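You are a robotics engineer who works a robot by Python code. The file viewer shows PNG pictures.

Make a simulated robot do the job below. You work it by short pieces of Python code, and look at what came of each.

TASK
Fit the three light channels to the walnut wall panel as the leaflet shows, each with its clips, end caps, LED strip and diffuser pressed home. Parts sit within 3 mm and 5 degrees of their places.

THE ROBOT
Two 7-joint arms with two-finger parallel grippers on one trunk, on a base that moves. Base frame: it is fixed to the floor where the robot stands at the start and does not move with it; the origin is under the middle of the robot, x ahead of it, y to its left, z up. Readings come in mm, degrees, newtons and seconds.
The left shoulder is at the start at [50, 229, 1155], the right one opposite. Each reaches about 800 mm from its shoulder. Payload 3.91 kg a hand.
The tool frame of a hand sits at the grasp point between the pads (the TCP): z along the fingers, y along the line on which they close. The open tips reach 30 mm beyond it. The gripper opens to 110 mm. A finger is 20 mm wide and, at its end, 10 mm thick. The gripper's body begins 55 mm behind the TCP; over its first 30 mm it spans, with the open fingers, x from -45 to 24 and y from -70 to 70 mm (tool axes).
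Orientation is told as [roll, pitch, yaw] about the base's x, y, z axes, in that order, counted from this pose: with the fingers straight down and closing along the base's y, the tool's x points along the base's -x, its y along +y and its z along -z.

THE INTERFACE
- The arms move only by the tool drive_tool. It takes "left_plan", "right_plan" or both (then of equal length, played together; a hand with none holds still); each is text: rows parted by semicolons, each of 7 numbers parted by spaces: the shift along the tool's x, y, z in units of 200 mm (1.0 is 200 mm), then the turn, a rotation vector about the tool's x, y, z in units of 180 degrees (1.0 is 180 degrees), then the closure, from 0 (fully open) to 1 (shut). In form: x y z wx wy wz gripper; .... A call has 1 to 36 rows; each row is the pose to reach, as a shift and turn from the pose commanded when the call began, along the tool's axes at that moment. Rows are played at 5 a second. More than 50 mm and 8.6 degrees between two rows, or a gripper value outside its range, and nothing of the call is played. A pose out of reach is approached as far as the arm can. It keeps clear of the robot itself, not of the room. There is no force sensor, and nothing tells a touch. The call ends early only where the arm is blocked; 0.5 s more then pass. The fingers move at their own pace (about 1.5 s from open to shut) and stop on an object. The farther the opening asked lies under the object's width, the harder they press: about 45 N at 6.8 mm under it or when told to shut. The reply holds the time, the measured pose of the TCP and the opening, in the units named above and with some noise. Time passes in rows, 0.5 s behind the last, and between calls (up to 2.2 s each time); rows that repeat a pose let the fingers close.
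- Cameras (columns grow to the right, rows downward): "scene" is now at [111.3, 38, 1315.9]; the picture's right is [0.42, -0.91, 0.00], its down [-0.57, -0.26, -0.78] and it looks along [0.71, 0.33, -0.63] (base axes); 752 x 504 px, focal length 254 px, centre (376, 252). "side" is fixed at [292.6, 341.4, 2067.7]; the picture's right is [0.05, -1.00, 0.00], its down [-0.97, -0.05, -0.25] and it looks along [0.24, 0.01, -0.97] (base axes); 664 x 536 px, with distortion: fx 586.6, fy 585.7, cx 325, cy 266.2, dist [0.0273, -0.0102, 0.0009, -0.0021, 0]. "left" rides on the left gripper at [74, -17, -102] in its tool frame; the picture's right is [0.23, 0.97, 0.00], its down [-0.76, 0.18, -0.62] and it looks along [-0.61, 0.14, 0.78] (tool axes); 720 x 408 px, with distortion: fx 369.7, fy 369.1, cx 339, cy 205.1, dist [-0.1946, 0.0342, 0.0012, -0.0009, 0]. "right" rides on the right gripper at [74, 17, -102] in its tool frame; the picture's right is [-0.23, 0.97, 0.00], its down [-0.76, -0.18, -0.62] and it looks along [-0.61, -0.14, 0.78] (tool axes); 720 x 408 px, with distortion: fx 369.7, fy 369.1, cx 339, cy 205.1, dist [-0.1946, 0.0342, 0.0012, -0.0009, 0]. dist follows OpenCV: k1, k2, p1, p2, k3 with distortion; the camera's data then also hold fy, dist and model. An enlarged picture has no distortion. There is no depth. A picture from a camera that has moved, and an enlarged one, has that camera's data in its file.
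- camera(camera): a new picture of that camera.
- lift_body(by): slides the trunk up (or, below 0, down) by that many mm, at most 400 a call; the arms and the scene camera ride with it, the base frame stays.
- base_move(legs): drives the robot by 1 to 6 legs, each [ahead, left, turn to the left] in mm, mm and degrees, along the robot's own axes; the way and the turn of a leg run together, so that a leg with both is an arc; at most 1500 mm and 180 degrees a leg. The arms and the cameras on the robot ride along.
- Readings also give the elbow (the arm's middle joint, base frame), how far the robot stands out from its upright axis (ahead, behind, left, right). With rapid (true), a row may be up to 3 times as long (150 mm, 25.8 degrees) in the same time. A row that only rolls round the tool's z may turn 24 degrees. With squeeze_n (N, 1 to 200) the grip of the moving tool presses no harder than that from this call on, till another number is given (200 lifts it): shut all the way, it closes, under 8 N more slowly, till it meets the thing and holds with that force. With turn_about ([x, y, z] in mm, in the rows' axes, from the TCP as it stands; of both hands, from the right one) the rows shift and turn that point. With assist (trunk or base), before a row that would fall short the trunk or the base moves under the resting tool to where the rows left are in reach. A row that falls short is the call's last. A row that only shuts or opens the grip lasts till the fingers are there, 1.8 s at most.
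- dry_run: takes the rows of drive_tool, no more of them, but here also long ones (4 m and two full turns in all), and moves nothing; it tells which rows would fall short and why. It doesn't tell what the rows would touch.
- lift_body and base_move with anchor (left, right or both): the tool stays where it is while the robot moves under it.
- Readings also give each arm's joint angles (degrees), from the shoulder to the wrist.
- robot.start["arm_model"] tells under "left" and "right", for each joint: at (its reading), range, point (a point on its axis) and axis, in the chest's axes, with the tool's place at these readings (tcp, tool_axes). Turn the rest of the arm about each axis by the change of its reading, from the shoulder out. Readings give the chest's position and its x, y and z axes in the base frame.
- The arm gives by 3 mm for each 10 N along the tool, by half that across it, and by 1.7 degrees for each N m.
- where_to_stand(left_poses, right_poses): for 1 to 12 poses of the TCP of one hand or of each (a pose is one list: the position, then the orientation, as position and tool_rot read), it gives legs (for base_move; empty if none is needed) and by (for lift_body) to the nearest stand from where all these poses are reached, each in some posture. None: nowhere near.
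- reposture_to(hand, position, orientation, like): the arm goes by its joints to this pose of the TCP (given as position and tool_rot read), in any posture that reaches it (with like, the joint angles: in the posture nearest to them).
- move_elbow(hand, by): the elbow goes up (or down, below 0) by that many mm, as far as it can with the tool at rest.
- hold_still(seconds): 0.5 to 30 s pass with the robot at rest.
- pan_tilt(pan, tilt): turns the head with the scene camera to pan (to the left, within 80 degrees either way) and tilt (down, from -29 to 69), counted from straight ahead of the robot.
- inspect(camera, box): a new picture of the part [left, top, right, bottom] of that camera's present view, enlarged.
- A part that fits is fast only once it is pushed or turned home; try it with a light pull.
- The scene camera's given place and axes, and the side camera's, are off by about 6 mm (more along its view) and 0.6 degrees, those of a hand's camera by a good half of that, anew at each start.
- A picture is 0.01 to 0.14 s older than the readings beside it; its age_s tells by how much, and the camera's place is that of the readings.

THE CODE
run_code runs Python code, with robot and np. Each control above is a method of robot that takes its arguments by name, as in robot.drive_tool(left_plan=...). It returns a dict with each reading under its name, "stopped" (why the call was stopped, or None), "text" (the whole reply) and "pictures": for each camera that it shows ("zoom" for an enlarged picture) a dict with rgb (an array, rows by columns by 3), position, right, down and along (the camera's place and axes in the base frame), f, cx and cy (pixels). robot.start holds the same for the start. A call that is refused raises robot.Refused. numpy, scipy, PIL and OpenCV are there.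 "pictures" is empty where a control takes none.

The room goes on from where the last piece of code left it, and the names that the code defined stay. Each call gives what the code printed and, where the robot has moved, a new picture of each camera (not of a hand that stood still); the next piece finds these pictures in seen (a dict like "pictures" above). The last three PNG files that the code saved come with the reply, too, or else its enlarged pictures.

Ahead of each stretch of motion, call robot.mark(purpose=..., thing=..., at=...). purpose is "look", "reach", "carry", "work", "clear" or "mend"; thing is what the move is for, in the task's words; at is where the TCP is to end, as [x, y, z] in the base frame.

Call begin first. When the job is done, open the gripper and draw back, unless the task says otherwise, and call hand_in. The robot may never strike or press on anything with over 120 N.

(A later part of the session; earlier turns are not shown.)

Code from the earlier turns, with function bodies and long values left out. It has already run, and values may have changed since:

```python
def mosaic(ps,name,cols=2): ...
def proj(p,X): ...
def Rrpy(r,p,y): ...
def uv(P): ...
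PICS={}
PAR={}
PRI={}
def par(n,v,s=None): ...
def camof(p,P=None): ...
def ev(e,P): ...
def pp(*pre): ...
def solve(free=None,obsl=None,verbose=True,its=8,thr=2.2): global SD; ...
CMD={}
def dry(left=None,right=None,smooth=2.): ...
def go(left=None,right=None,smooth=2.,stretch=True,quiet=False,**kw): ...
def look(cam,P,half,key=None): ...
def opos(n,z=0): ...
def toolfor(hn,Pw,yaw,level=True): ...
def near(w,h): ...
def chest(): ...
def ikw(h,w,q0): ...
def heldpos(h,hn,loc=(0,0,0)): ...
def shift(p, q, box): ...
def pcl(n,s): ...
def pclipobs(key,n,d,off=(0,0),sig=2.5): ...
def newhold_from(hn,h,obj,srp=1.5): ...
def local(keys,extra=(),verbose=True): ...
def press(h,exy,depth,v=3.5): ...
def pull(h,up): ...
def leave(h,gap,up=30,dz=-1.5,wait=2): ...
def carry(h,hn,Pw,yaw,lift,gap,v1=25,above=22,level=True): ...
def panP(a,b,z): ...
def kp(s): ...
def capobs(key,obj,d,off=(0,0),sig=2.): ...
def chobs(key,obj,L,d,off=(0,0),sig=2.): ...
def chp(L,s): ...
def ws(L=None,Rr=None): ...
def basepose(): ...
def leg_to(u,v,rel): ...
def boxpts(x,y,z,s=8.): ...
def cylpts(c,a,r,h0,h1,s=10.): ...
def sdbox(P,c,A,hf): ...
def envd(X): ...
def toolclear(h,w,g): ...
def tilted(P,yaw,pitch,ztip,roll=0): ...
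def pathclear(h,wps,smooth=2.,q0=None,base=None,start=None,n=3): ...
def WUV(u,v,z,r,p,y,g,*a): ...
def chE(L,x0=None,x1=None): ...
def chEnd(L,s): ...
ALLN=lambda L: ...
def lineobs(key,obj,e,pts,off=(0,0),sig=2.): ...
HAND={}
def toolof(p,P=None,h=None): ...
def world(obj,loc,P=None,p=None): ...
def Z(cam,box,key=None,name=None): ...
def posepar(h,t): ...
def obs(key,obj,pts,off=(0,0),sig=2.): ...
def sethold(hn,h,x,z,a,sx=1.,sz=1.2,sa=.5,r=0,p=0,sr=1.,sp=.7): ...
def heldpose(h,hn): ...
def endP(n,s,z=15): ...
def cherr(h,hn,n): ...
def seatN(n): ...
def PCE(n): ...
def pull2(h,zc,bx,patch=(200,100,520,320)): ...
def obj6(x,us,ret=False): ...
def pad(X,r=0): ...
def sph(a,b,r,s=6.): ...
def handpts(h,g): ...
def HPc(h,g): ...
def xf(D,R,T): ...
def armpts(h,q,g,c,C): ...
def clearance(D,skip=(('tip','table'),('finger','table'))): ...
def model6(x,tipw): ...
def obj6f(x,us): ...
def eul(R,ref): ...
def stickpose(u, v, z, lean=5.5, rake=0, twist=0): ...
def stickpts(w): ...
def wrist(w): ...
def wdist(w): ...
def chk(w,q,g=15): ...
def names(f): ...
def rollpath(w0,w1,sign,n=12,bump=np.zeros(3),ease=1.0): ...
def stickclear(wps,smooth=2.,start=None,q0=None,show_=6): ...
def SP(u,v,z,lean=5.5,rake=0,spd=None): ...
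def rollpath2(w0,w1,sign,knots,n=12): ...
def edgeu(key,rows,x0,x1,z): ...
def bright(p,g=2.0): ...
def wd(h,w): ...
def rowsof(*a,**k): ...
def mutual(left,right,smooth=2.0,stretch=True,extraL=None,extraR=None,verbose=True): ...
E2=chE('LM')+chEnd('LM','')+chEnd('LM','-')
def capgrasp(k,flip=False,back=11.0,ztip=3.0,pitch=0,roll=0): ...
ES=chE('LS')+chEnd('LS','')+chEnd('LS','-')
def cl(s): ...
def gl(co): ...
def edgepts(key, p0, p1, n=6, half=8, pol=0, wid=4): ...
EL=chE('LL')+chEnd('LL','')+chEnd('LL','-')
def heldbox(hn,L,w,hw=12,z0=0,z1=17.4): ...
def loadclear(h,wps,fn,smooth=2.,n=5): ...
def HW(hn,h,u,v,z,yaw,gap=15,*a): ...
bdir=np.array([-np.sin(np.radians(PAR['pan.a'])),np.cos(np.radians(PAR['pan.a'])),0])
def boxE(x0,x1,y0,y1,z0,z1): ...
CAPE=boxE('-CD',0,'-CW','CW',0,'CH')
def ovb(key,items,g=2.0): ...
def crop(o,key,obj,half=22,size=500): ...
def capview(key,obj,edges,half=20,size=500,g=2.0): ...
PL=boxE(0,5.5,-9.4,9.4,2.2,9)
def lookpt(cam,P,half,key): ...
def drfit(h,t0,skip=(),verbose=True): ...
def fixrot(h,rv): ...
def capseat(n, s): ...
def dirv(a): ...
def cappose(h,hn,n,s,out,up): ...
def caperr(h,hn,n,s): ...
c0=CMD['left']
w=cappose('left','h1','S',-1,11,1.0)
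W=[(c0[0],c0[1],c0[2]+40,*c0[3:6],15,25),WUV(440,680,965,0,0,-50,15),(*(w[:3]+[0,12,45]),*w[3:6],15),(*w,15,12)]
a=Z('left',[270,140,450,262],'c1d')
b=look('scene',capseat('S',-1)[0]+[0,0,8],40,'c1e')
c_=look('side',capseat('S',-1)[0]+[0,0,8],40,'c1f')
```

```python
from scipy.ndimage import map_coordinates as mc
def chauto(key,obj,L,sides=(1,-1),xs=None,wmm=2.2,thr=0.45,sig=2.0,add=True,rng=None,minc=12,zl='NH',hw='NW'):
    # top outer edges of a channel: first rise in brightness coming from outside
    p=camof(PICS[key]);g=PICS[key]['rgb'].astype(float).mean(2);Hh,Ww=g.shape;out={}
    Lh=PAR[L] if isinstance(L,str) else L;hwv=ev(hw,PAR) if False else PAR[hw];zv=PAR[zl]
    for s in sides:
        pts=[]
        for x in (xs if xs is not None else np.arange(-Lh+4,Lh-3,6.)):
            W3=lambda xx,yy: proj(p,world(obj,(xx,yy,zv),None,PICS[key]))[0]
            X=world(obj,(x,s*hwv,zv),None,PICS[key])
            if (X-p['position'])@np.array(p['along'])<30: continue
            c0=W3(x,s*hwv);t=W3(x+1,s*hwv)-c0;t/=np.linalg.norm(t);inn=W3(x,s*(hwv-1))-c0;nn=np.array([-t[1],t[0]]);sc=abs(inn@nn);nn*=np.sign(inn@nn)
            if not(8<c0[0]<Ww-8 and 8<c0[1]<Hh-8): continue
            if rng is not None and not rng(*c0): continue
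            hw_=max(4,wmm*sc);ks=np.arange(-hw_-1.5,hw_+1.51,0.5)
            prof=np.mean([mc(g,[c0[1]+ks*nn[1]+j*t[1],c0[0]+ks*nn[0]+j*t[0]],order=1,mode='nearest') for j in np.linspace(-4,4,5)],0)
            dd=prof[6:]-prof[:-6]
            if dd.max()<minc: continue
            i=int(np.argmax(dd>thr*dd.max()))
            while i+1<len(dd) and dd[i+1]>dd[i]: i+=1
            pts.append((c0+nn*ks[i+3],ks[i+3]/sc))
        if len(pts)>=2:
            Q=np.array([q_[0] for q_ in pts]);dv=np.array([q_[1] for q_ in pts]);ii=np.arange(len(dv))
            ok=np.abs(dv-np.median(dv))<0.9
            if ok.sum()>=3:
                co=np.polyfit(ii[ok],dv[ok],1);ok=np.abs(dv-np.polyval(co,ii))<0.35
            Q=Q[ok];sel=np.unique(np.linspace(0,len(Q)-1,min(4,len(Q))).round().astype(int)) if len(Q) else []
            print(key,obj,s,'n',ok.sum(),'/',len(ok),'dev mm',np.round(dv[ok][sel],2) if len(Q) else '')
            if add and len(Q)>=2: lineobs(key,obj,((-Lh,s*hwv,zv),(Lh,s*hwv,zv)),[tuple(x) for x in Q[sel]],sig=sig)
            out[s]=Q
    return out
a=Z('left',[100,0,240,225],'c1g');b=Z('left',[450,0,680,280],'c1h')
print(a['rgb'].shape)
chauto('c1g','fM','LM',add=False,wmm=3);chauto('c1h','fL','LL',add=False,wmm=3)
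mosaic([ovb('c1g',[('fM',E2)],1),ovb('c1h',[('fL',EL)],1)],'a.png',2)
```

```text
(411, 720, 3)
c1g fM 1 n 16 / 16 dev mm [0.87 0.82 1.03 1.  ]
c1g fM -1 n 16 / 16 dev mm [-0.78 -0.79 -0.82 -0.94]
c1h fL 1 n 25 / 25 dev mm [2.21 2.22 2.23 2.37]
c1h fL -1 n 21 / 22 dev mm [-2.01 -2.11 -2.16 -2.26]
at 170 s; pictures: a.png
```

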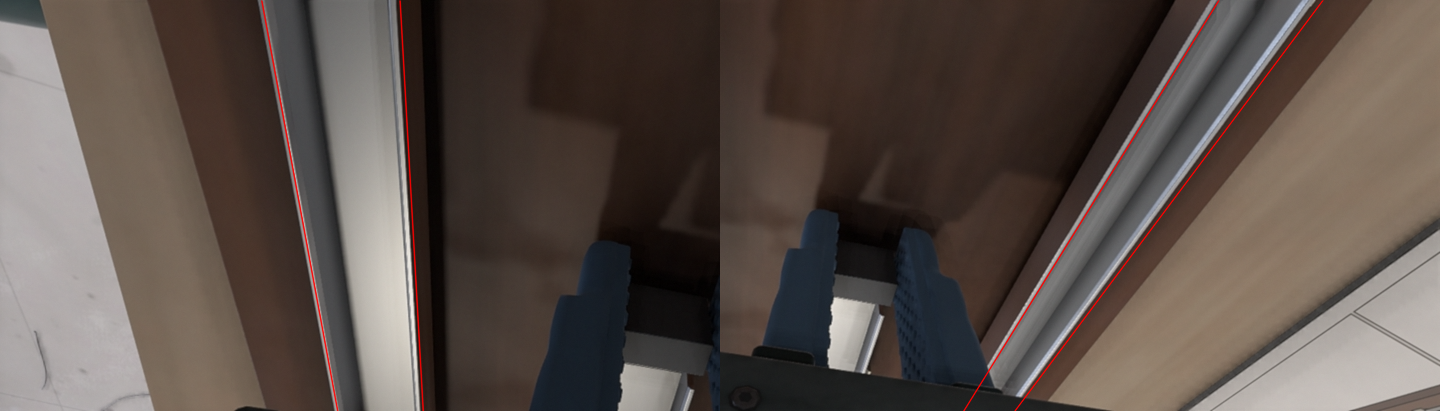

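```python
chauto('c1g','fM','LM',wmm=3);chauto('c1h','fL','LL',wmm=3)
chobs('c1d','fS','LS',{'-+t':(370,245)});chauto('c1d','fS','LS',sides=(1,),xs=np.arange(-97,-60,4.),wmm=3)
capobs('c1d','h1',{'b+b':(398,48),'b+t':(410,151),'f+t':(389,214)},sig=2)
chobs('c1e','fS','LS',{'--t':(413,817),'--b':(435,855)},(0,536),sig=2.5);pclipobs('c1e','S1',{'t-+':(616,678),'t--':(699,603),'b-+':(633,722),'b--':(716,648)},(0,536))
solve();pp('h1');e,d,dy=caperr('left','h1','S',-1);print(toolof(PICS['c1d'])[0]-CMD['left'][:3])
b=look('scene',capseat('S',-1)[0]+6*bdir+[0,0,6],20,'c1i');c_=look('side',capseat('S',-1)[0]+6*bdir+[0,0,6],20,'c1j')
mosaic([ovb('c1i',[('h1',PL),('fS',ES)],1.4),ovb('c1j',[('h1',PL),('fS',ES)],1.4),bright(b,1.4),bright(c_,1.4)],'a.png',2)
```

```text
c1g fM 1 n 16 / 16 dev mm [0.87 0.82 1.03 1.  ]
c1g fM -1 n 16 / 16 dev mm [-0.78 -0.79 -0.82 -0.94]
c1h fL 1 n 25 / 25 dev mm [2.21 2.22 2.23 2.37]
c1h fL -1 n 21 / 22 dev mm [-2.01 -2.11 -2.16 -2.26]
c1d fS 1 n 7 / 7 dev mm [1.22 1.21 1.19 1.24]
rms 0.49 it 4
  big r3 hF ('-sa', 'sb', 'tb') [-5.05  1.46]
  big r4d cD ('-A', 'B', 'H') [-2.64 -4.66]
  big sc_nLa nL ('-LL', '-NW', 'NB') [6.76 1.82]
  big side30a pan ('S1a-A', 'S1b+B', 'PT+H') [1.65 4.72]
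  big side30a pan ('S1a-A', 'S1b-B', 'PT+H') [-0.38  4.95]
h1.x=12.00(0.34); h1.y=-0.01(0.22); h1.z=-34.22(0.45); h1.a=0.19(0.43); h1.r=-0.06(0.39); h1.p=0.37(0.41)
gap 12.27 lateral -0.99 up -0.13 yaw -0.16 nose-up -0.08 roll 0.09
[-1.26  0.99 -1.13]
at 170 s; pictures: a.png
```

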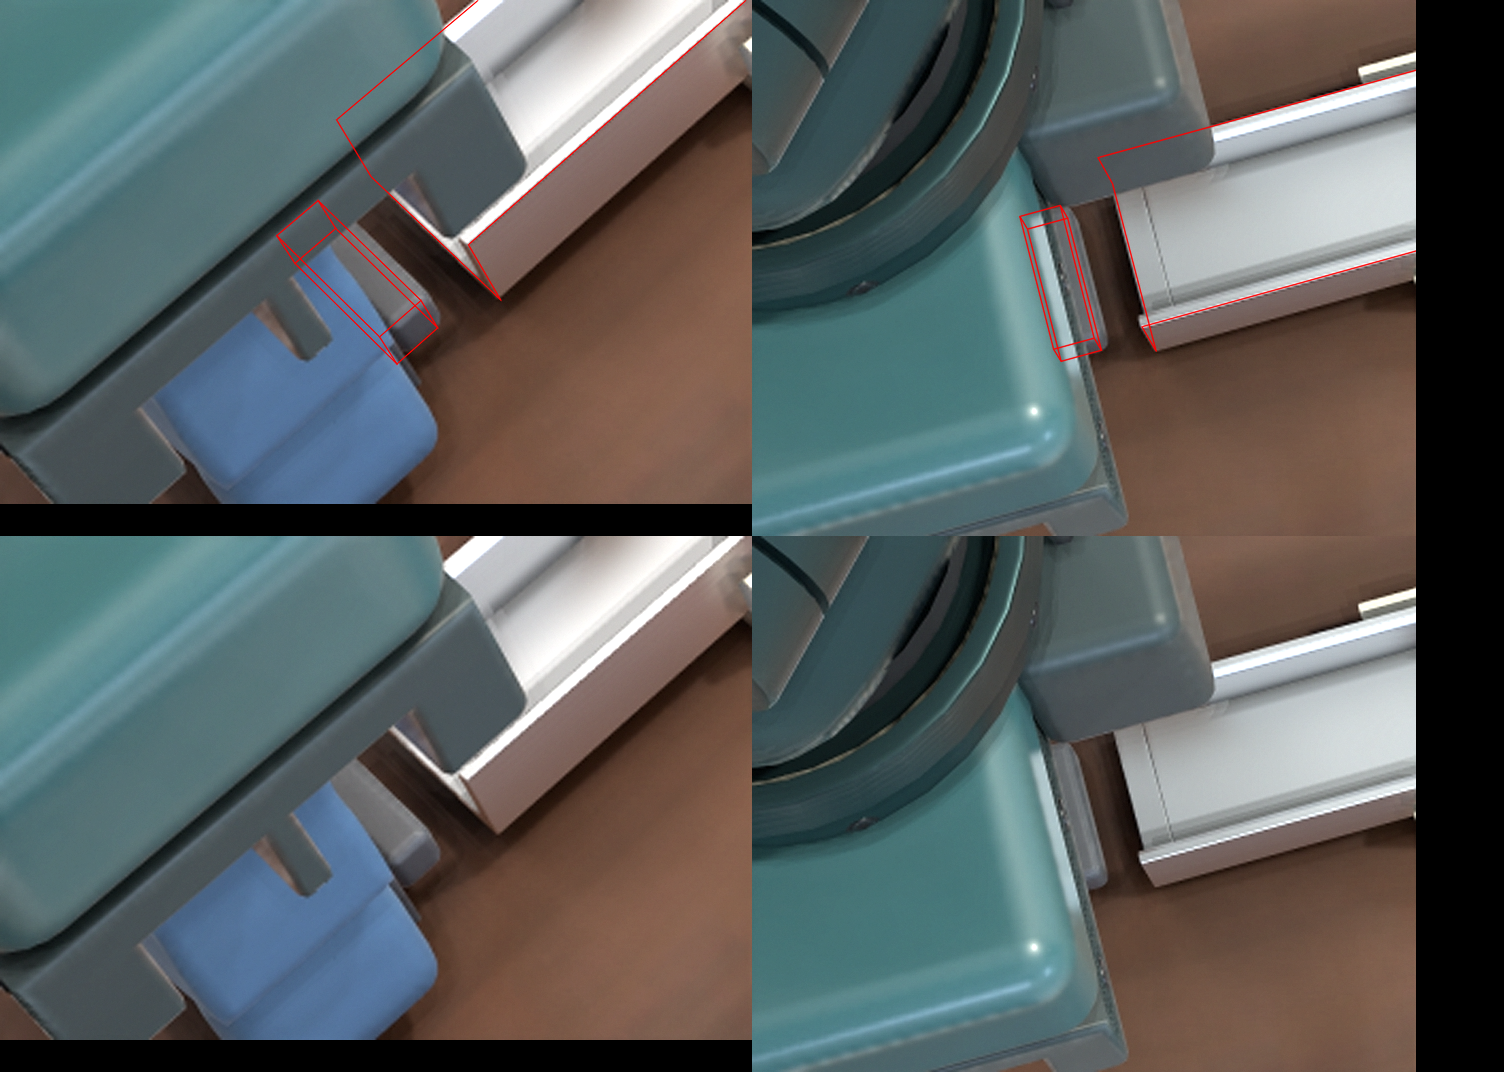

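```python
def capin(h,e,d,gap,over,up=0.5,down=0.0,v=3.0):
    c0=CMD[h].copy();lat=e-(e@d)*d;c0[:3]-=lat;seat=c0.copy();seat[:3]+=gap*d
    a=c0.copy();a[:3]+=1.5*d;a[2]+=up
    b=seat.copy();b[:3]-=3.0*d;b[2]+=up
    c_=seat.copy();c_[:3]-=1.0*d;c_[2]+=down
    f=seat.copy();f[:3]+=over*d;f[2]+=down
    return seat,[(*a,2.0),(*b,v),(*c_,2.0),(*f,1.5),('wait',1)]
ref=Z('side',[300,195,380,260],'pref')
seat,W=capin('left',e,d,11.9,1.7,down=-0.1)
robot.mark(purpose='work',thing='end cap 1 (push into the short channel)',at=[float(x) for x in seat[:3]])
r=go(left=W,smooth=0.5)
now=Z('side',[300,195,380,260]);print('panel shift px (4.1 px/mm)',shift(ref,now,(60,300,330,470)))
a=Z('left',[270,140,450,262],'c1k');b=look('scene',capseat('S',-1)[0]+[0,0,6],20,'c1l');c_=look('side',capseat('S',-1)[0]+[0,0,6],20,'c1m')
mosaic([a,ovb('c1k',[('h1',CAPE),('fS',ES)],1),bright(b,1.4),bright(c_,1.4)],'a.png',2);caperr('left','h1','S',-1)
```

```text
t171.7 left cmd [581.8  546.59 913.42   0.18  -0.31 -71.04] gap 22.8 | meas-cmd [-2.8   3.21 -0.12] [-0.18  0.31 -0.06] cam-cmd [-0.71  2.07 -2.05] [-0.27  0.4   0.16] q [102, 52, -117, 134, 83, -72, 42]
panel shift px (4.1 px/mm) [0.23 0.17 1.  ]
gap 1.45 lateral -0.79 up 0.85 yaw -0.05 nose-up -0.37 roll -0.06
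at 172 s; pictures: scene, left, side, a.png
```

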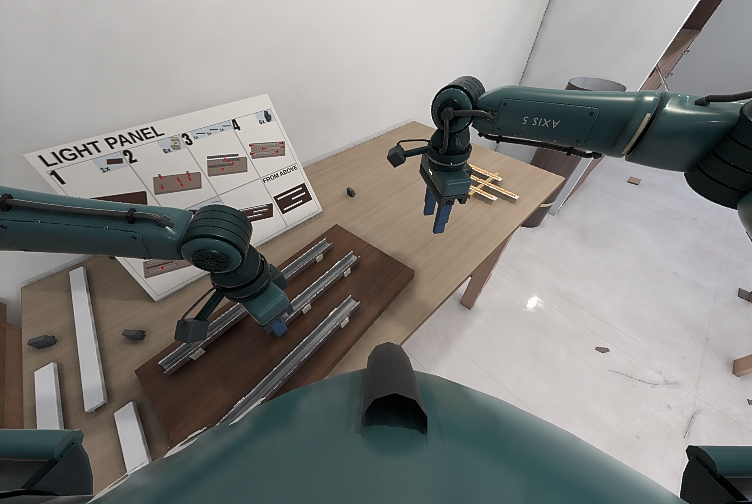

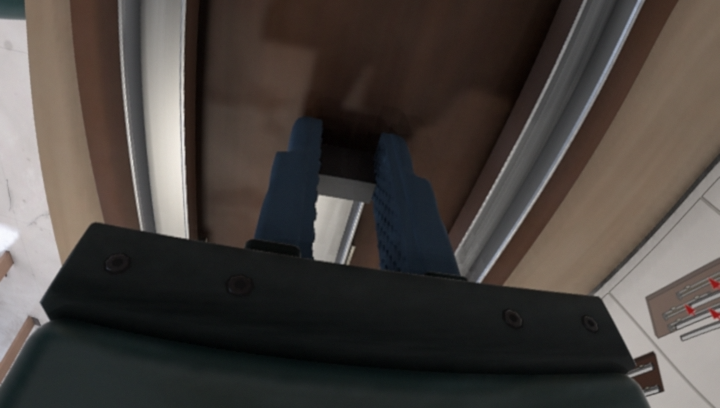

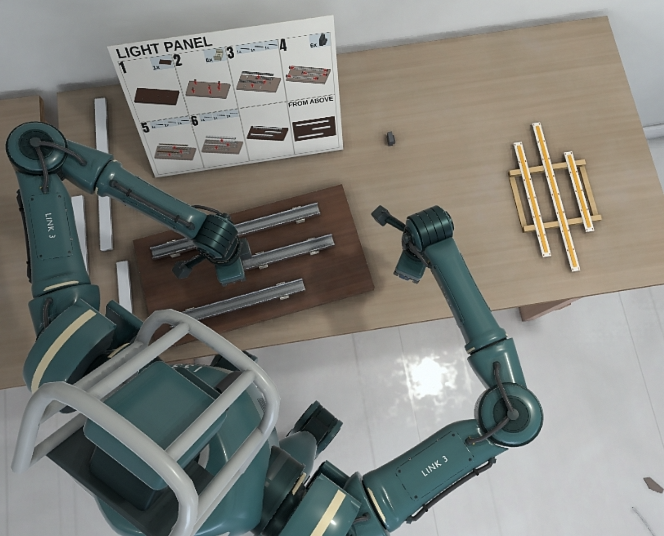

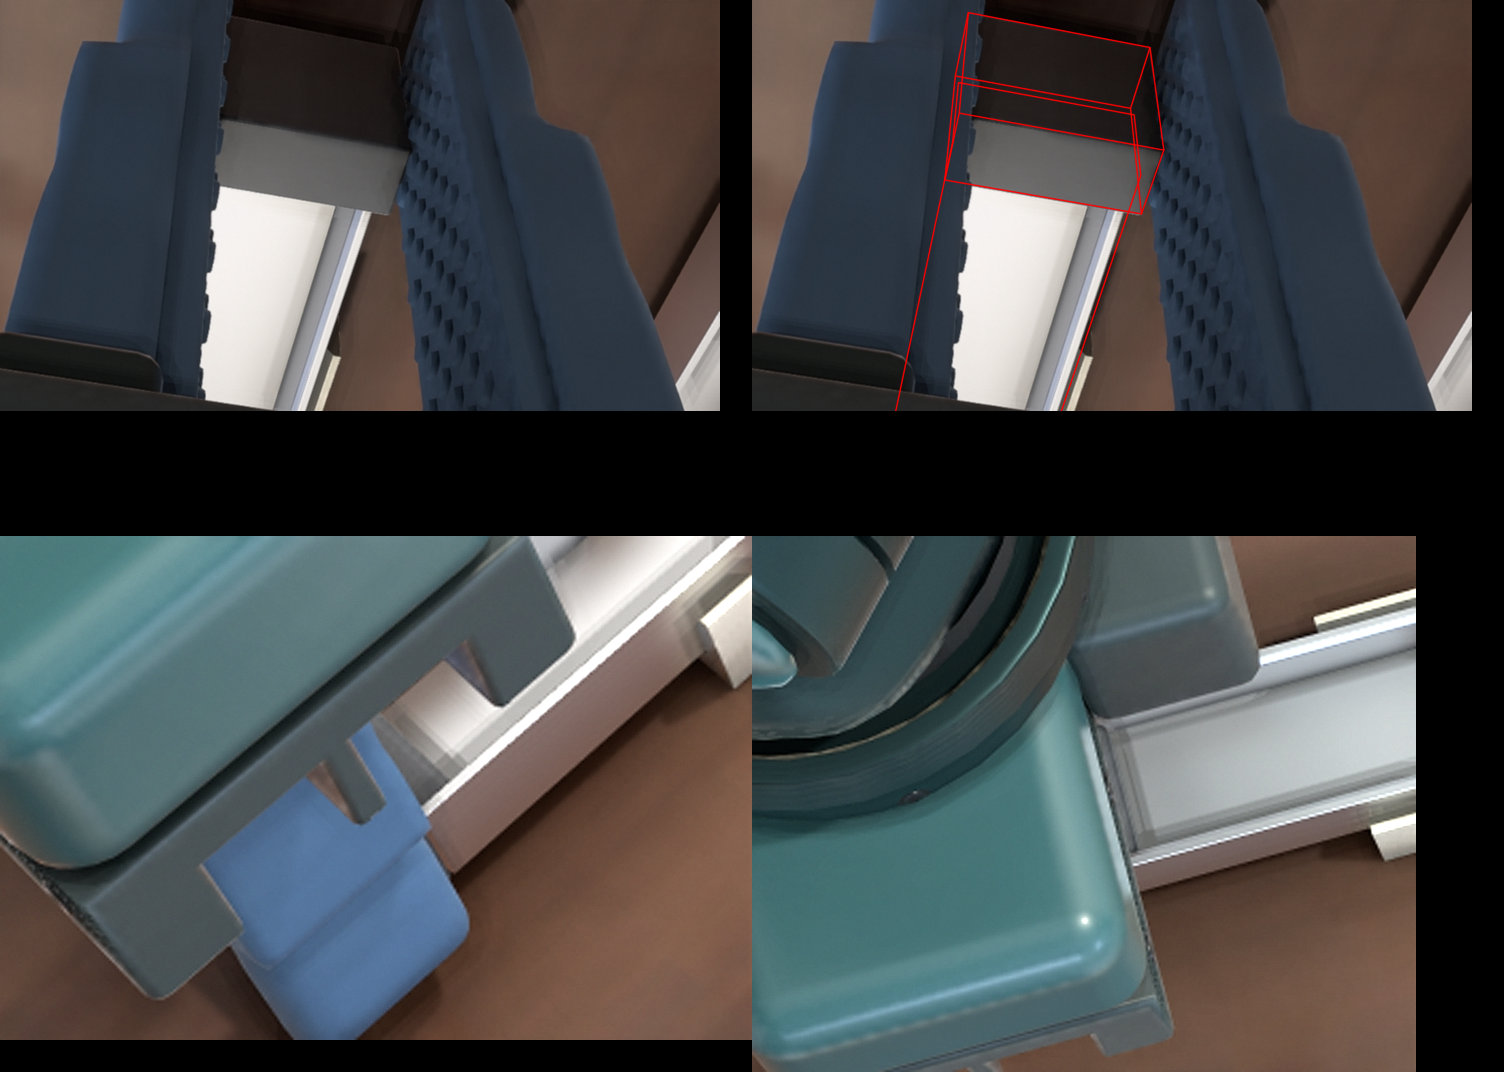

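```python
a=Z('left',[315,190,395,265],'c1n');b=look('scene',world('fS',(-100,-10,8)),9,'c1o');Z('left',[100,0,240,225],'c1p');Z('left',[450,0,680,280],'c1q');d_=look('side',world('fS',(-100,-5,8)),9,'c1r')
CLF=lambda n:[(pcl(n,'t++'),pcl(n,'t+-')),(pcl(n,'t++'),pcl(n,'b++')),(pcl(n,'t+-'),pcl(n,'b+-'))]
mosaic([bright(a,1.2),ovb('c1n',[('fS',ES),('pan',CLF('S1'))],1.2),bright(b,2),bright(d_,1.6)],'a.png',2)
```

```text
at 172 s; pictures: a.png
```

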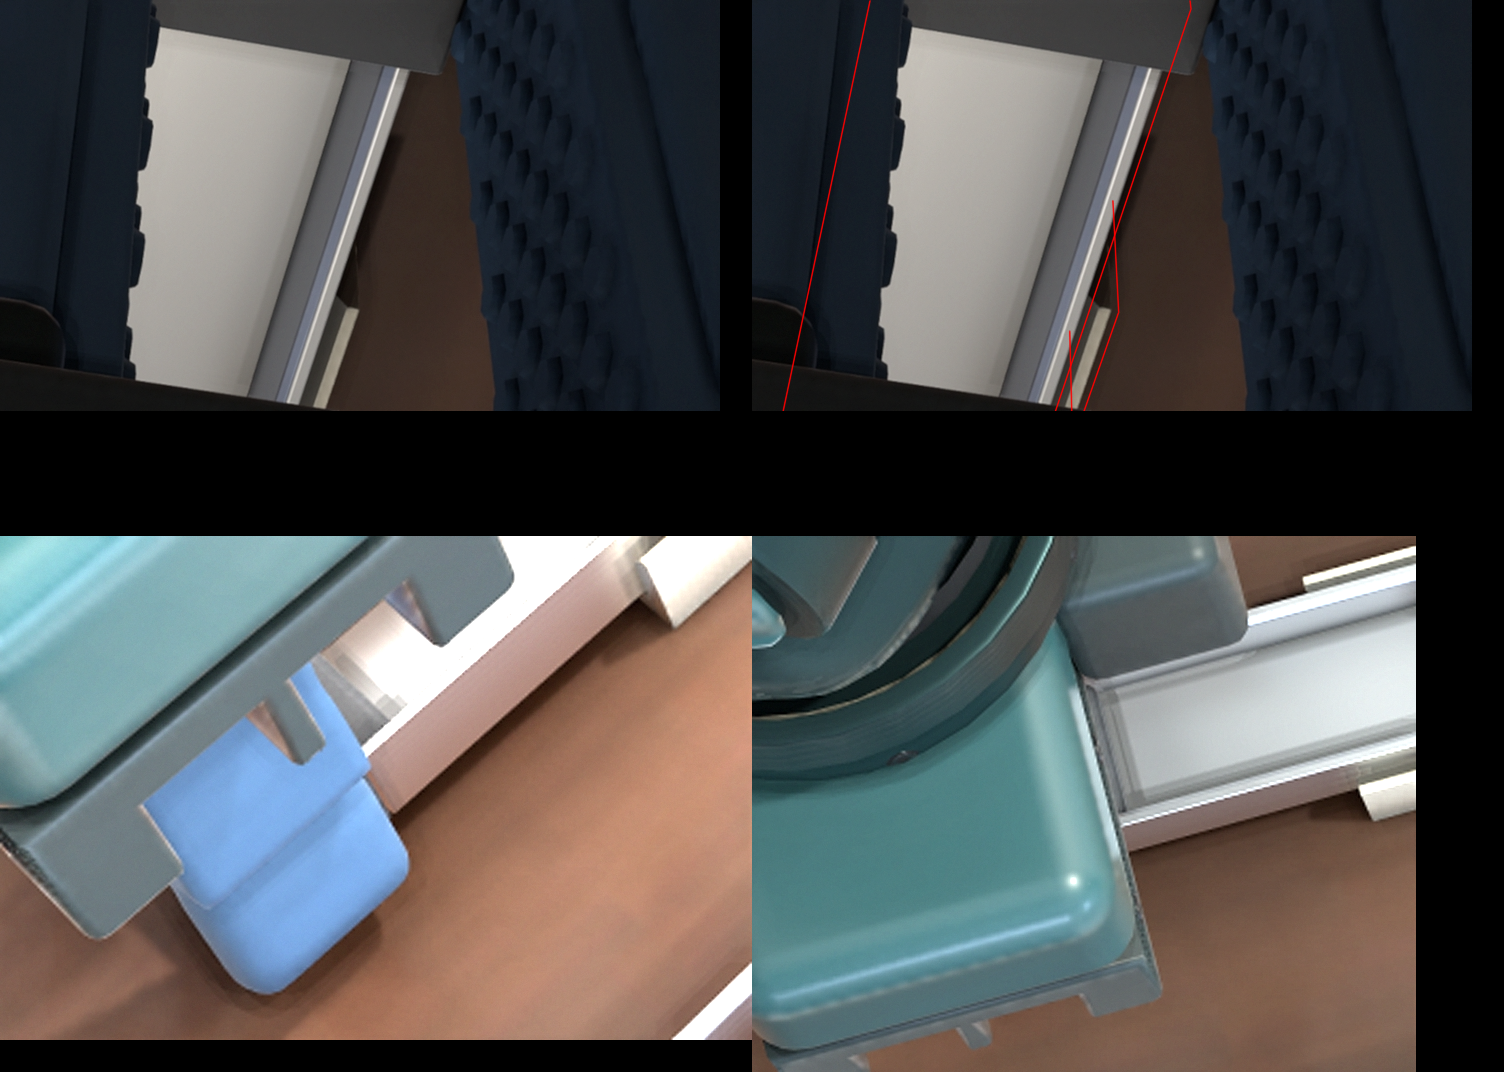

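```python
pclipobs('c1n','S1',{'t++':(358,310)},sig=2.5);chauto('c1n','fS','LS',sides=(1,),xs=np.arange(-92,-68,3.),wmm=2.5)
chauto('c1p','fM','LM',wmm=3);chauto('c1q','fL','LL',wmm=3)
capobs('c1n','h1',{'f+t':(439,75)},sig=2.5)
solve(verbose=False);e2,d,dy=caperr('left','h1','S',-1);print(toolof(PICS['c1n'])[0]-CMD['left'][:3],(toolof(PICS['c1n'])[0]-toolof(PICS['c1d'])[0])@d)
mosaic([ovb('c1r',[('h1',PL),('fS',ES)],1.4),ovb('c1o',[('h1',CAPE+PL),('fS',ES)],1.4)],'a.png',2)
```

```text
c1n fS 1 n 8 / 8 dev mm [0.69 0.68 0.66 0.68]
c1p fM 1 n 16 / 16 dev mm [0.75 0.86 0.94 1.03]
c1p fM -1 n 17 / 17 dev mm [-0.83 -0.87 -0.99 -1.02]
c1q fL 1 n 25 / 25 dev mm [0.91 0.88 1.05 0.95]
c1q fL -1 n 21 / 22 dev mm [-1.14 -1.03 -1.11 -1.28]
gap 1.45 lateral -0.11 up 0.98 yaw -0.11 nose-up -0.39 roll 0.01
[-2.14  3.41 -0.05] 11.126474940437085
at 172 s; pictures: a.png
```

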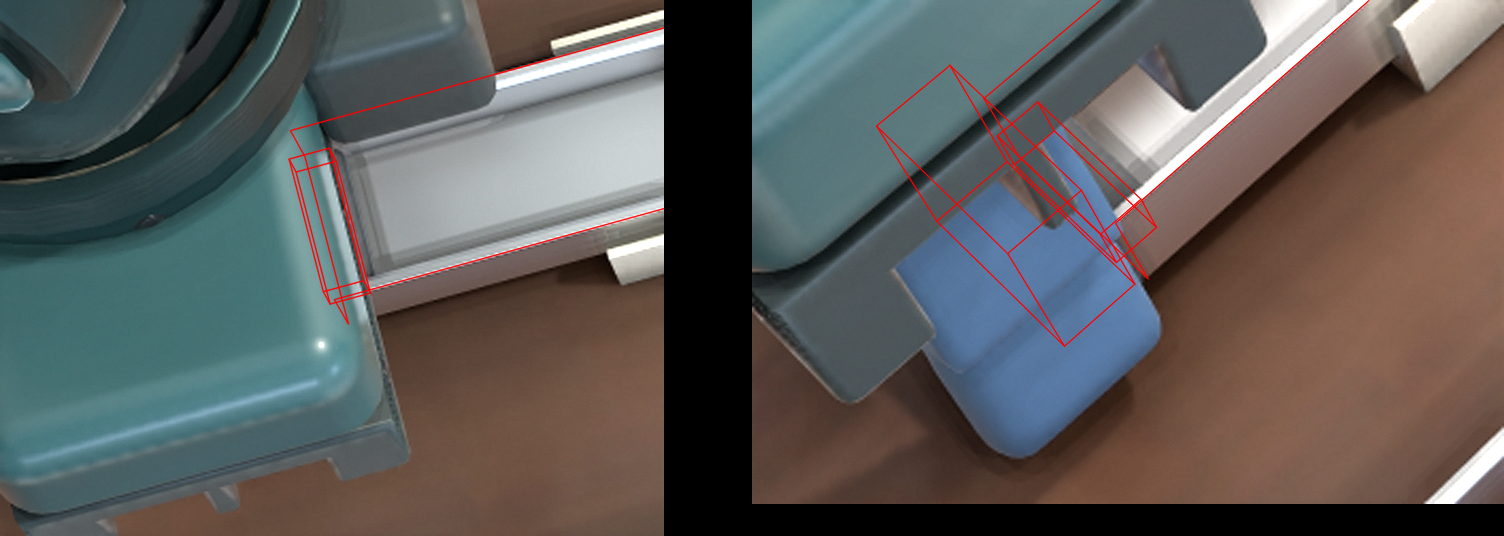

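```python
def pushchk(h,dv,box,patch,wait=1,v=2.0):
    a=Z(h,box);ref=Z('side',[300,195,380,260]);c=CMD[h].copy();c[:3]+=dv
    r=go(**{h:[(*c,v),('wait',wait)]},smooth=0.5)
    b=Z(h,box);now=Z('side',[300,195,380,260])
    print('hand-cam shift px',shift(a,b,patch),'| panel px (4.1/mm)',shift(ref,now,(60,300,330,470)));return a,b
a,b=pushchk('left',1.5*d,[315,190,395,265],(300,270,400,370))
mosaic([a,b],'a.png',2)
```

```text
t172.4 left cmd [582.29 545.17 913.42   0.18  -0.31 -71.04] gap 22.8 | meas-cmd [-3.39  4.53 -0.02] [-0.08  0.41  0.04] cam-cmd [-1.27  3.81 -0.89] [-0.03  0.49  0.23] q [102, 52, -117, 134, 83, -73, 42]
hand-cam shift px [0.15 1.18 1.  ] | panel px (4.1/mm) [-0.17 -0.13  1.  ]
at 172 s; pictures: scene, side, a.png
```

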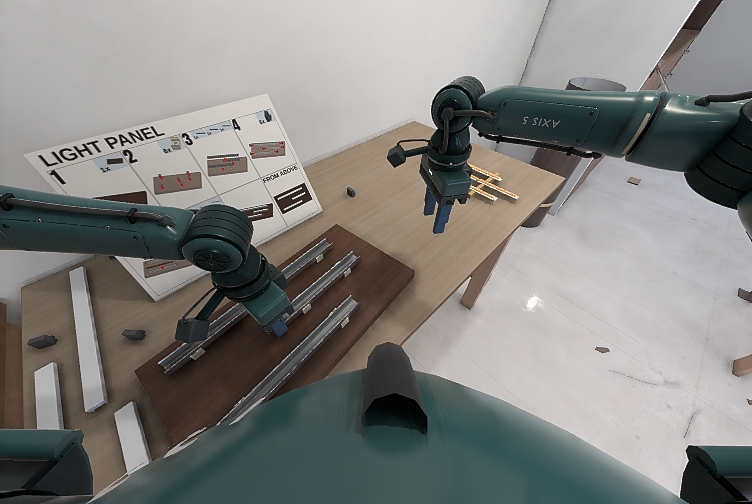

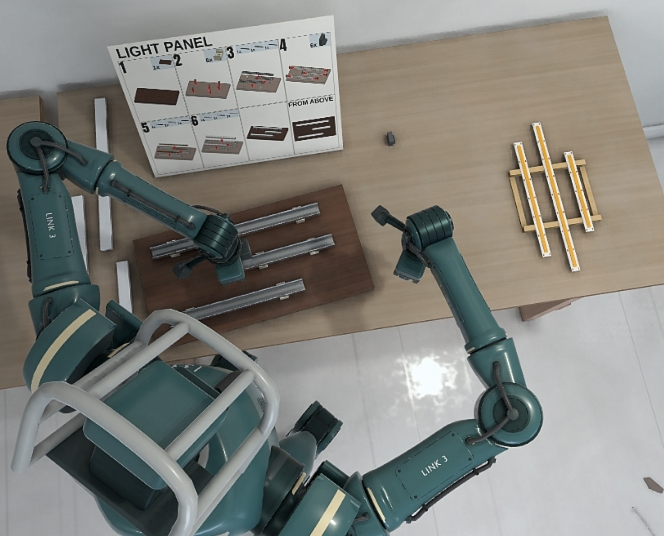

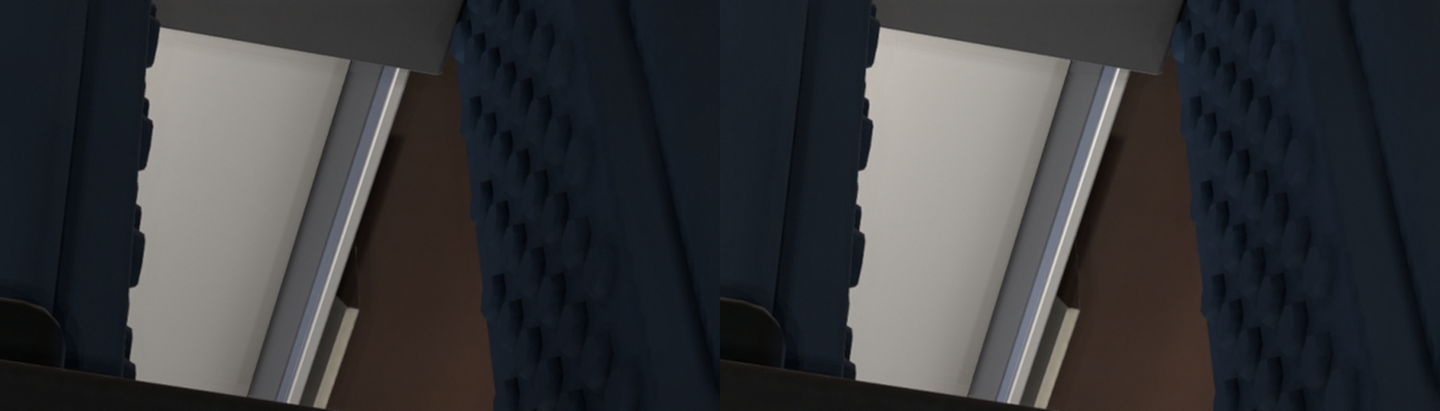

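```python
robot.mark(purpose='work',thing='end cap 1 (light pull to check it)',at=[float(x) for x in CMD['left'][:3]-4.6*d])
a,b=pushchk('left',-4.6*d,[315,190,395,265],(300,270,400,370),v=3)
mosaic([a,b],'a.png',2)
```

```text
t173.4 left cmd [580.78 549.51 913.42   0.18  -0.31 -71.04] gap 22.8 | meas-cmd [-1.88  0.49 -0.12] [-0.08 -0.09 -0.16] cam-cmd [ 0.03 -0.67  0.19] [-0.19 -0.    0.22] q [102, 53, -117, 134, 83, -72, 42]
hand-cam shift px [-0.21 -2.45  1.  ] | panel px (4.1/mm) [0.18 0.09 1.  ]
at 173 s; pictures: scene, side, a.png
```

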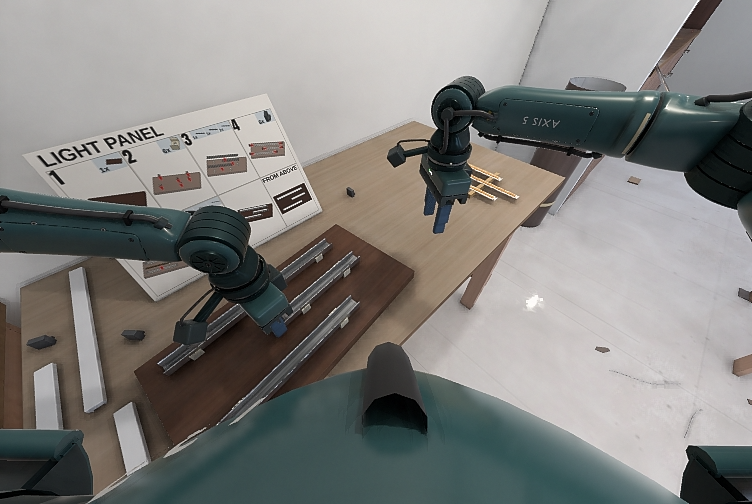

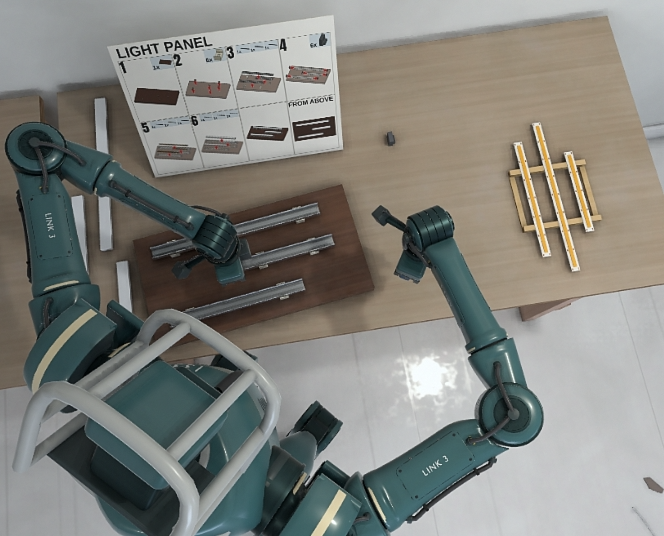

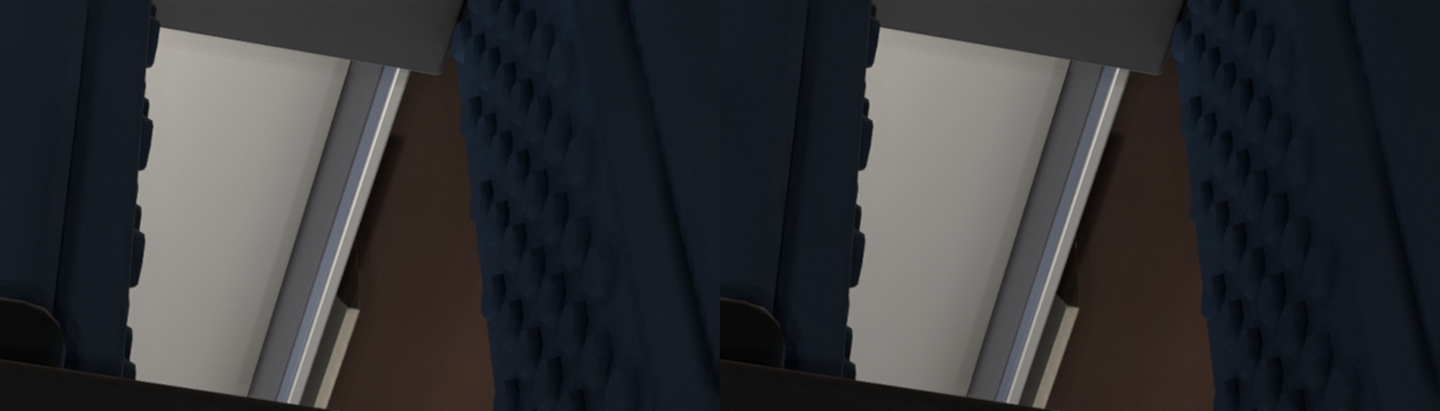

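```python
a,b=pushchk('left',-0.8*d,[315,190,395,265],(300,270,400,370),v=3,wait=0) if False else pushchk('left',-0.8*d,[315,190,395,265],(300,270,400,370),v=3)
mosaic([a,b],'a.png',2)
```

```text
t174.0 left cmd [580.52 550.27 913.42   0.18  -0.31 -71.04] gap 22.8 | meas-cmd [-1.62 -0.17 -0.22] [-0.18 -0.09 -0.16] cam-cmd [ 0.31 -1.28  0.25] [-0.24 -0.06  0.18] q [102, 53, -117, 134, 83, -72, 42]
hand-cam shift px [ 0.01 -0.84  1.  ] | panel px (4.1/mm) [0.04 0.03 1.  ]
at 174 s; pictures: scene, side, a.png
```

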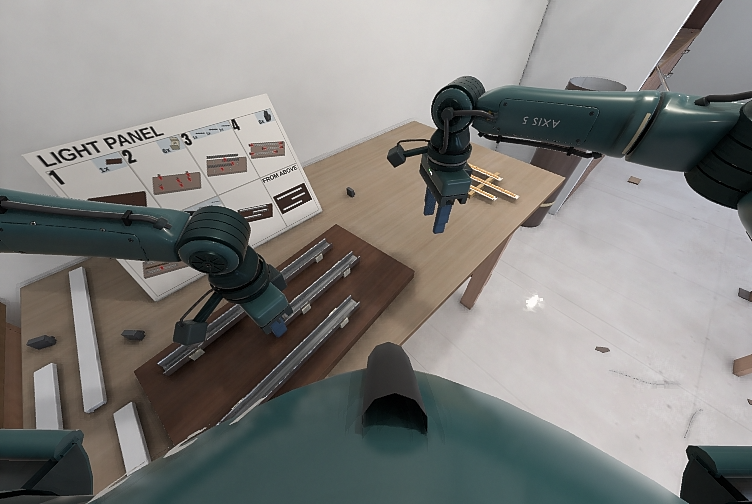

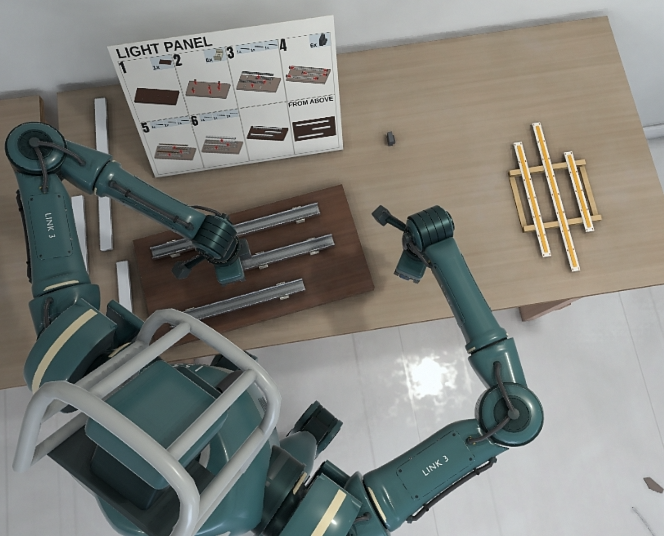

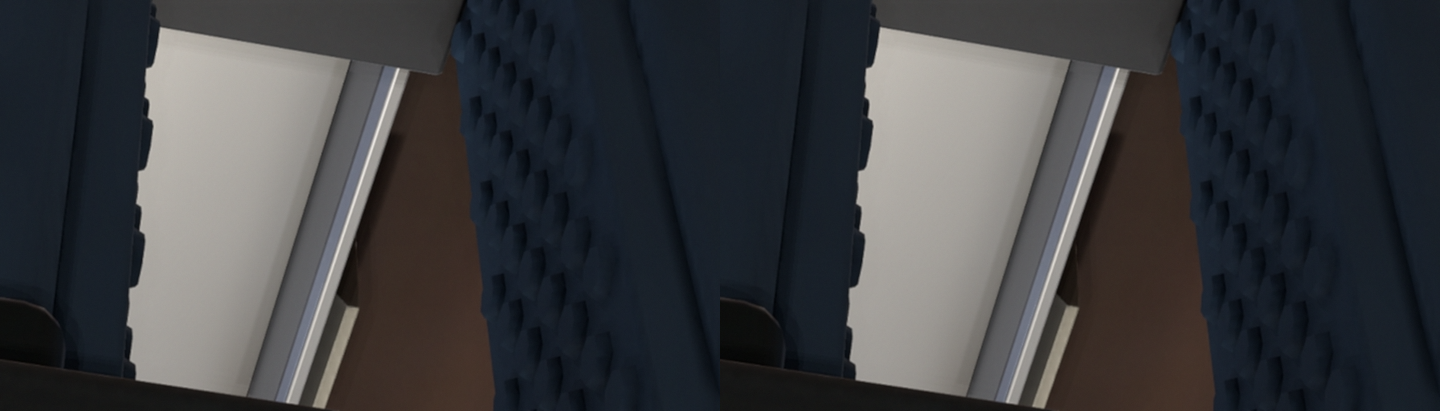

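```python
c,C=chest();shL=c+C@np.array([50,229,0.])
def capgrasp2(k,flip,roll,pitch,margin=1.3,low=2.5,open_=38):
    a=PAR[k+'.a'];yaw=a-180 if flip else a;d=dirv(a);R=Rrpy(roll,pitch,yaw)
    # tip centre so that the fingers' front edge stays 'margin' behind the face up to the channel's top, lowest finger corner 'low' above the table
    zt_=low+abs(R[2,0])*10+abs(R[2,1])*(open_/2+8)
    lean=-(R[:,2]@d)/abs(R[2,2])   # forward lean per mm of height
    back=margin+10/np.cos(np.radians(pitch))+max(lean*(14-zt_),lean*(1.0))
    n_=dirv(a+90);side=-(R[:,2]@n_)/abs(R[2,2])*(12-zt_)
    return tilted(opos(k,0)-back*d-side*n_,yaw,pitch,PAR['zt']+zt_,roll)
for k,opts in(('k5',[(r_,p_) for r_ in(-5,-7,-9) for p_ in(0,-6,-10,-14)]),('k7',[(r_,p_) for r_ in(-6,-9,-12) for p_ in(-5,-8,-11)])):
  for r_,p_ in opts:
    w=capgrasp2(k,True,r_,p_);w[5]=(w[5]+180)%360-180
    q,e,m,el=ikw('left',w,np.array([90,70,-100,40,95,-70,-60. if k=='k5' else 20]))
    print(k,r_,p_,np.round(uv(w[:3]-190*Rrpy(*w[3:6])[:,2])),'wd %.0f e %.1f'%(wd('left',w),e),np.round(q),clearance(armpts('left',q,38,c,C))[:3])
```

```text
k5 -5 0 [639. 596.] wd 636 e 27.2 [ 78.  48. -78.  16.  85. -87. -82.] [(-2.4, ('fore', 'board')), (17.7, ('body', 'wall')), (18.2, ('wrist', 'board'))]
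k5 -5 -6 [640. 618.] wd 637 e 27.8 [ 77.  50. -74.  16.  88. -87. -84.] [(16.2, ('fore', 'board')), (17.3, ('body', 'wall')), (23.8, ('wrist', 'board'))]
k5 -5 -10 [641. 633.] wd 637 e 28.9 [ 76.  51. -71.  16.  90. -87. -86.] [(17.6, ('body', 'wall')), (26.7, ('wrist', 'wall')), (28.3, ('fore', 'wall'))]
k5 -5 -14 [642. 647.] wd 639 e 30.6 [ 75.  52. -68.  16.  92. -88. -88.] [(18.3, ('body', 'wall')), (28.1, ('wrist', 'wall')), (28.6, ('fore', 'wall'))]
k5 -7 0 [646. 596.] wd 644 e 34.4 [ 78.  48. -81.  16.  88. -89. -82.] [(-2.3, ('fore', 'board')), (17.7, ('wrist', 'board')), (20.2, ('body', 'wall'))]
k5 -7 -6 [647. 618.] wd 644 e 35.0 [ 77.  50. -77.  16.  91. -89. -84.] [(16.1, ('fore', 'board')), (19.8, ('body', 'wall')), (23.3, ('wrist', 'board'))]
k5 -7 -10 [648. 632.] wd 645 e 36.1 [ 77.  51. -74.  16.  93. -89. -86.] [(20.1, ('body', 'wall')), (26.4, ('wrist', 'wall')), (28.1, ('fore', 'wall'))]
k5 -7 -14 [649. 647.] wd 646 e 37.8 [ 75.  52. -71.  16.  94. -89. -88.] [(20.7, ('body', 'wall')), (27.7, ('wrist', 'wall')), (28.3, ('fore', 'wall'))]
k5 -9 0 [654. 595.] wd 651 e 41.8 [ 79.  48. -84.  16.  91. -90. -82.] [(-2.3, ('fore', 'board')), (17.1, ('wrist', 'board')), (22.8, ('body', 'wall'))]
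k5 -9 -6 [655. 617.] wd 652 e 42.5 [ 78.  50. -80.  16.  93. -90. -84.] [(15.9, ('fore', 'board')), (22.4, ('body', 'wall')), (22.9, ('wrist', 'board'))]
k5 -9 -10 [656. 632.] wd 652 e 43.5 [ 77.  51. -77.  16.  95. -90. -86.] [(22.6, ('body', 'wall')), (26.2, ('wrist', 'wall')), (27.9, ('fore', 'wall'))]
k5 -9 -14 [657. 646.] wd 654 e 45.2 [ 76.  53. -74.  16.  97. -91. -88.] [(23.2, ('body', 'wall')), (27.5, ('wrist', 'wall')), (28.1, ('fore', 'wall'))]
k7 -6 -5 [616. 602.] wd 613 e 2.0 [ 77.  44. -60.   7.  73. -77.   6.] [(-2.1, ('fore', 'board')), (9.9, ('body', 'wall')), (18.8, ('cam', 'board'))]
k7 -6 -8 [605. 602.] wd 603 e 0.0 [ 71.  53. -64.  27.  79. -75.  16.] [(6.7, ('fore', 'board')), (12.1, ('wrist', 'board')), (13.0, ('body', 'wall'))]
k7 -6 -11 [594. 602.] wd 592 e 0.0 [ 69.  57. -65.  36.  80. -72.  21.] [(4.9, ('wrist', 'board')), (8.0, ('fore', 'board')), (15.1, ('cam', 'board'))]
k7 -9 -5 [616. 614.] wd 613 e 1.5 [ 76.  45. -60.   7.  77. -77.   4.] [(7.9, ('fore', 'board')), (9.5, ('body', 'wall')), (19.1, ('cam', 'board'))]
k7 -9 -8 [605. 614.] wd 602 e 0.0 [ 70.  54. -62.  27.  81. -75.  14.] [(13.0, ('body', 'wall')), (17.1, ('fore', 'board')), (17.2, ('cam', 'board'))]
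k7 -9 -11 [594. 614.] wd 592 e 0.0 [ 67.  58. -63.  37.  82. -72.  19.] [(14.6, ('cam', 'board')), (15.4, ('wrist', 'board')), (17.9, ('body', 'wall'))]
k7 -12 -5 [616. 625.] wd 613 e 1.3 [ 76.  46. -56.   7.  77. -77.   2.] [(9.4, ('body', 'wall')), (18.0, ('fore', 'board')), (18.9, ('cam', 'board'))]
k7 -12 -8 [605. 625.] wd 602 e 0.0 [ 69.  55. -60.  28.  83. -75.  12.] [(13.0, ('body', 'wall')), (16.6, ('cam', 'board')), (26.0, ('flange', 'wall'))]
k7 -12 -11 [594. 625.] wd 591 e 0.0 [ 66.  59. -61.  37.  84. -71.  17.] [(13.8, ('cam', 'board')), (17.8, ('body', 'wall')), (22.8, ('wrist', 'board'))]
at 174 s; pictures: none, as the robot has not moved
```

```python
for r_,p_ in [(r_,p_) for r_ in(5,7,9) for p_ in(-6,-10,-14)]:
    w=capgrasp2('k5',True,r_,p_);w[5]=(w[5]+180)%360-180
    q,e,m,el=ikw('left',w,np.array([90,70,-100,40,95,-70,-60.]))
    print(r_,p_,np.round(uv(w[:3]-190*Rrpy(*w[3:6])[:,2])),'wd %.0f e %.1f'%(wd('left',w),e),np.round(q),clearance(armpts('left',q,38,c,C))[:3],np.round(uv(w[:3]+30*Rrpy(*w[3:6])[:,2]),1))
```

```text
5 -6 [603. 620.] wd 600 e 0.0 [ 70.  56. -65.  30.  82. -78. -77.] [(10.2, ('body', 'wall')), (23.0, ('wrist', 'board')), (23.3, ('fore', 'board'))] [620.5 596.3]
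5 -10 [603. 635.] wd 601 e 0.0 [ 69.  57. -62.  29.  85. -78. -80.] [(10.0, ('body', 'wall')), (26.0, ('finger', 'wall')), (29.6, ('tip', 'wall'))] [620.5 595.7]
5 -14 [604. 649.] wd 602 e 0.0 [ 67.  57. -58.  28.  87. -78. -83.] [(9.8, ('body', 'wall')), (26.0, ('finger', 'wall')), (29.6, ('tip', 'wall'))] [620.4 595.2]
7 -6 [595. 621.] wd 592 e 0.0 [ 69.  59. -66.  36.  83. -76. -74.] [(13.3, ('body', 'wall')), (21.0, ('wrist', 'board')), (24.2, ('fore', 'board'))] [620.6 596.3]
7 -10 [596. 635.] wd 593 e 0.0 [ 67.  60. -62.  36.  86. -76. -76.] [(13.0, ('body', 'wall')), (26.9, ('finger', 'wall')), (29.0, ('wrist', 'board'))] [620.5 595.9]
7 -14 [597. 650.] wd 594 e 0.0 [ 65.  60. -59.  35.  88. -76. -79.] [(12.8, ('body', 'wall')), (26.9, ('finger', 'wall')), (29.7, ('tip', 'wall'))] [620.4 595.4]
9 -6 [588. 621.] wd 585 e 0.0 [ 67.  62. -66.  41.  83. -74. -71.] [(14.8, ('wrist', 'board')), (16.4, ('body', 'wall')), (23.8, ('fore', 'board'))] [620.7 596.4]
9 -10 [588. 636.] wd 586 e 0.0 [ 65.  62. -63.  41.  86. -73. -73.] [(16.2, ('body', 'wall')), (23.3, ('wrist', 'board')), (27.9, ('finger', 'wall'))] [620.6 596. ]
9 -14 [589. 650.] wd 587 e 0.0 [ 63.  63. -59.  40.  89. -73. -76.] [(16.0, ('body', 'wall')), (27.9, ('finger', 'wall')), (29.8, ('tip', 'wall'))] [620.5 595.6]
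at 174 s; pictures: none, as the robot has not moved
```

```python
g5=capgrasp2('k5',True,8,-10);g5[5]=(g5[5]+180)%360-180;z5=Rrpy(*g5[3:6])[:,2]
c0=CMD['left'].copy();c0[:3]+=1.1*d
W=[(*c0[:6],40),('wait',2),(*(c0[:3]-6*d+[0,0,48]),*c0[3:6],40,20),WUV(370,655,985,3,-5,-76,38),WUV(560,640,960,7,-10,-80,38),(*(g5[:3]-36*z5),*g5[3:6],38,20)]
pathclear('left',W,n=4);dry(left=W)
```

```text
rows 21 ikerr 0.0 q [ 69.  65. -63.  44.  85. -78. -72.] [((19.3, 20), ('body', 'wall')), ((19.3, 20), ('wrist', 'board')), ((32.0, 20), ('finger', 'wall')), ((34.3, 20), ('tip', 'wall'))]
21 rows: every row is in reach
at 174 s; pictures: scene, side
```

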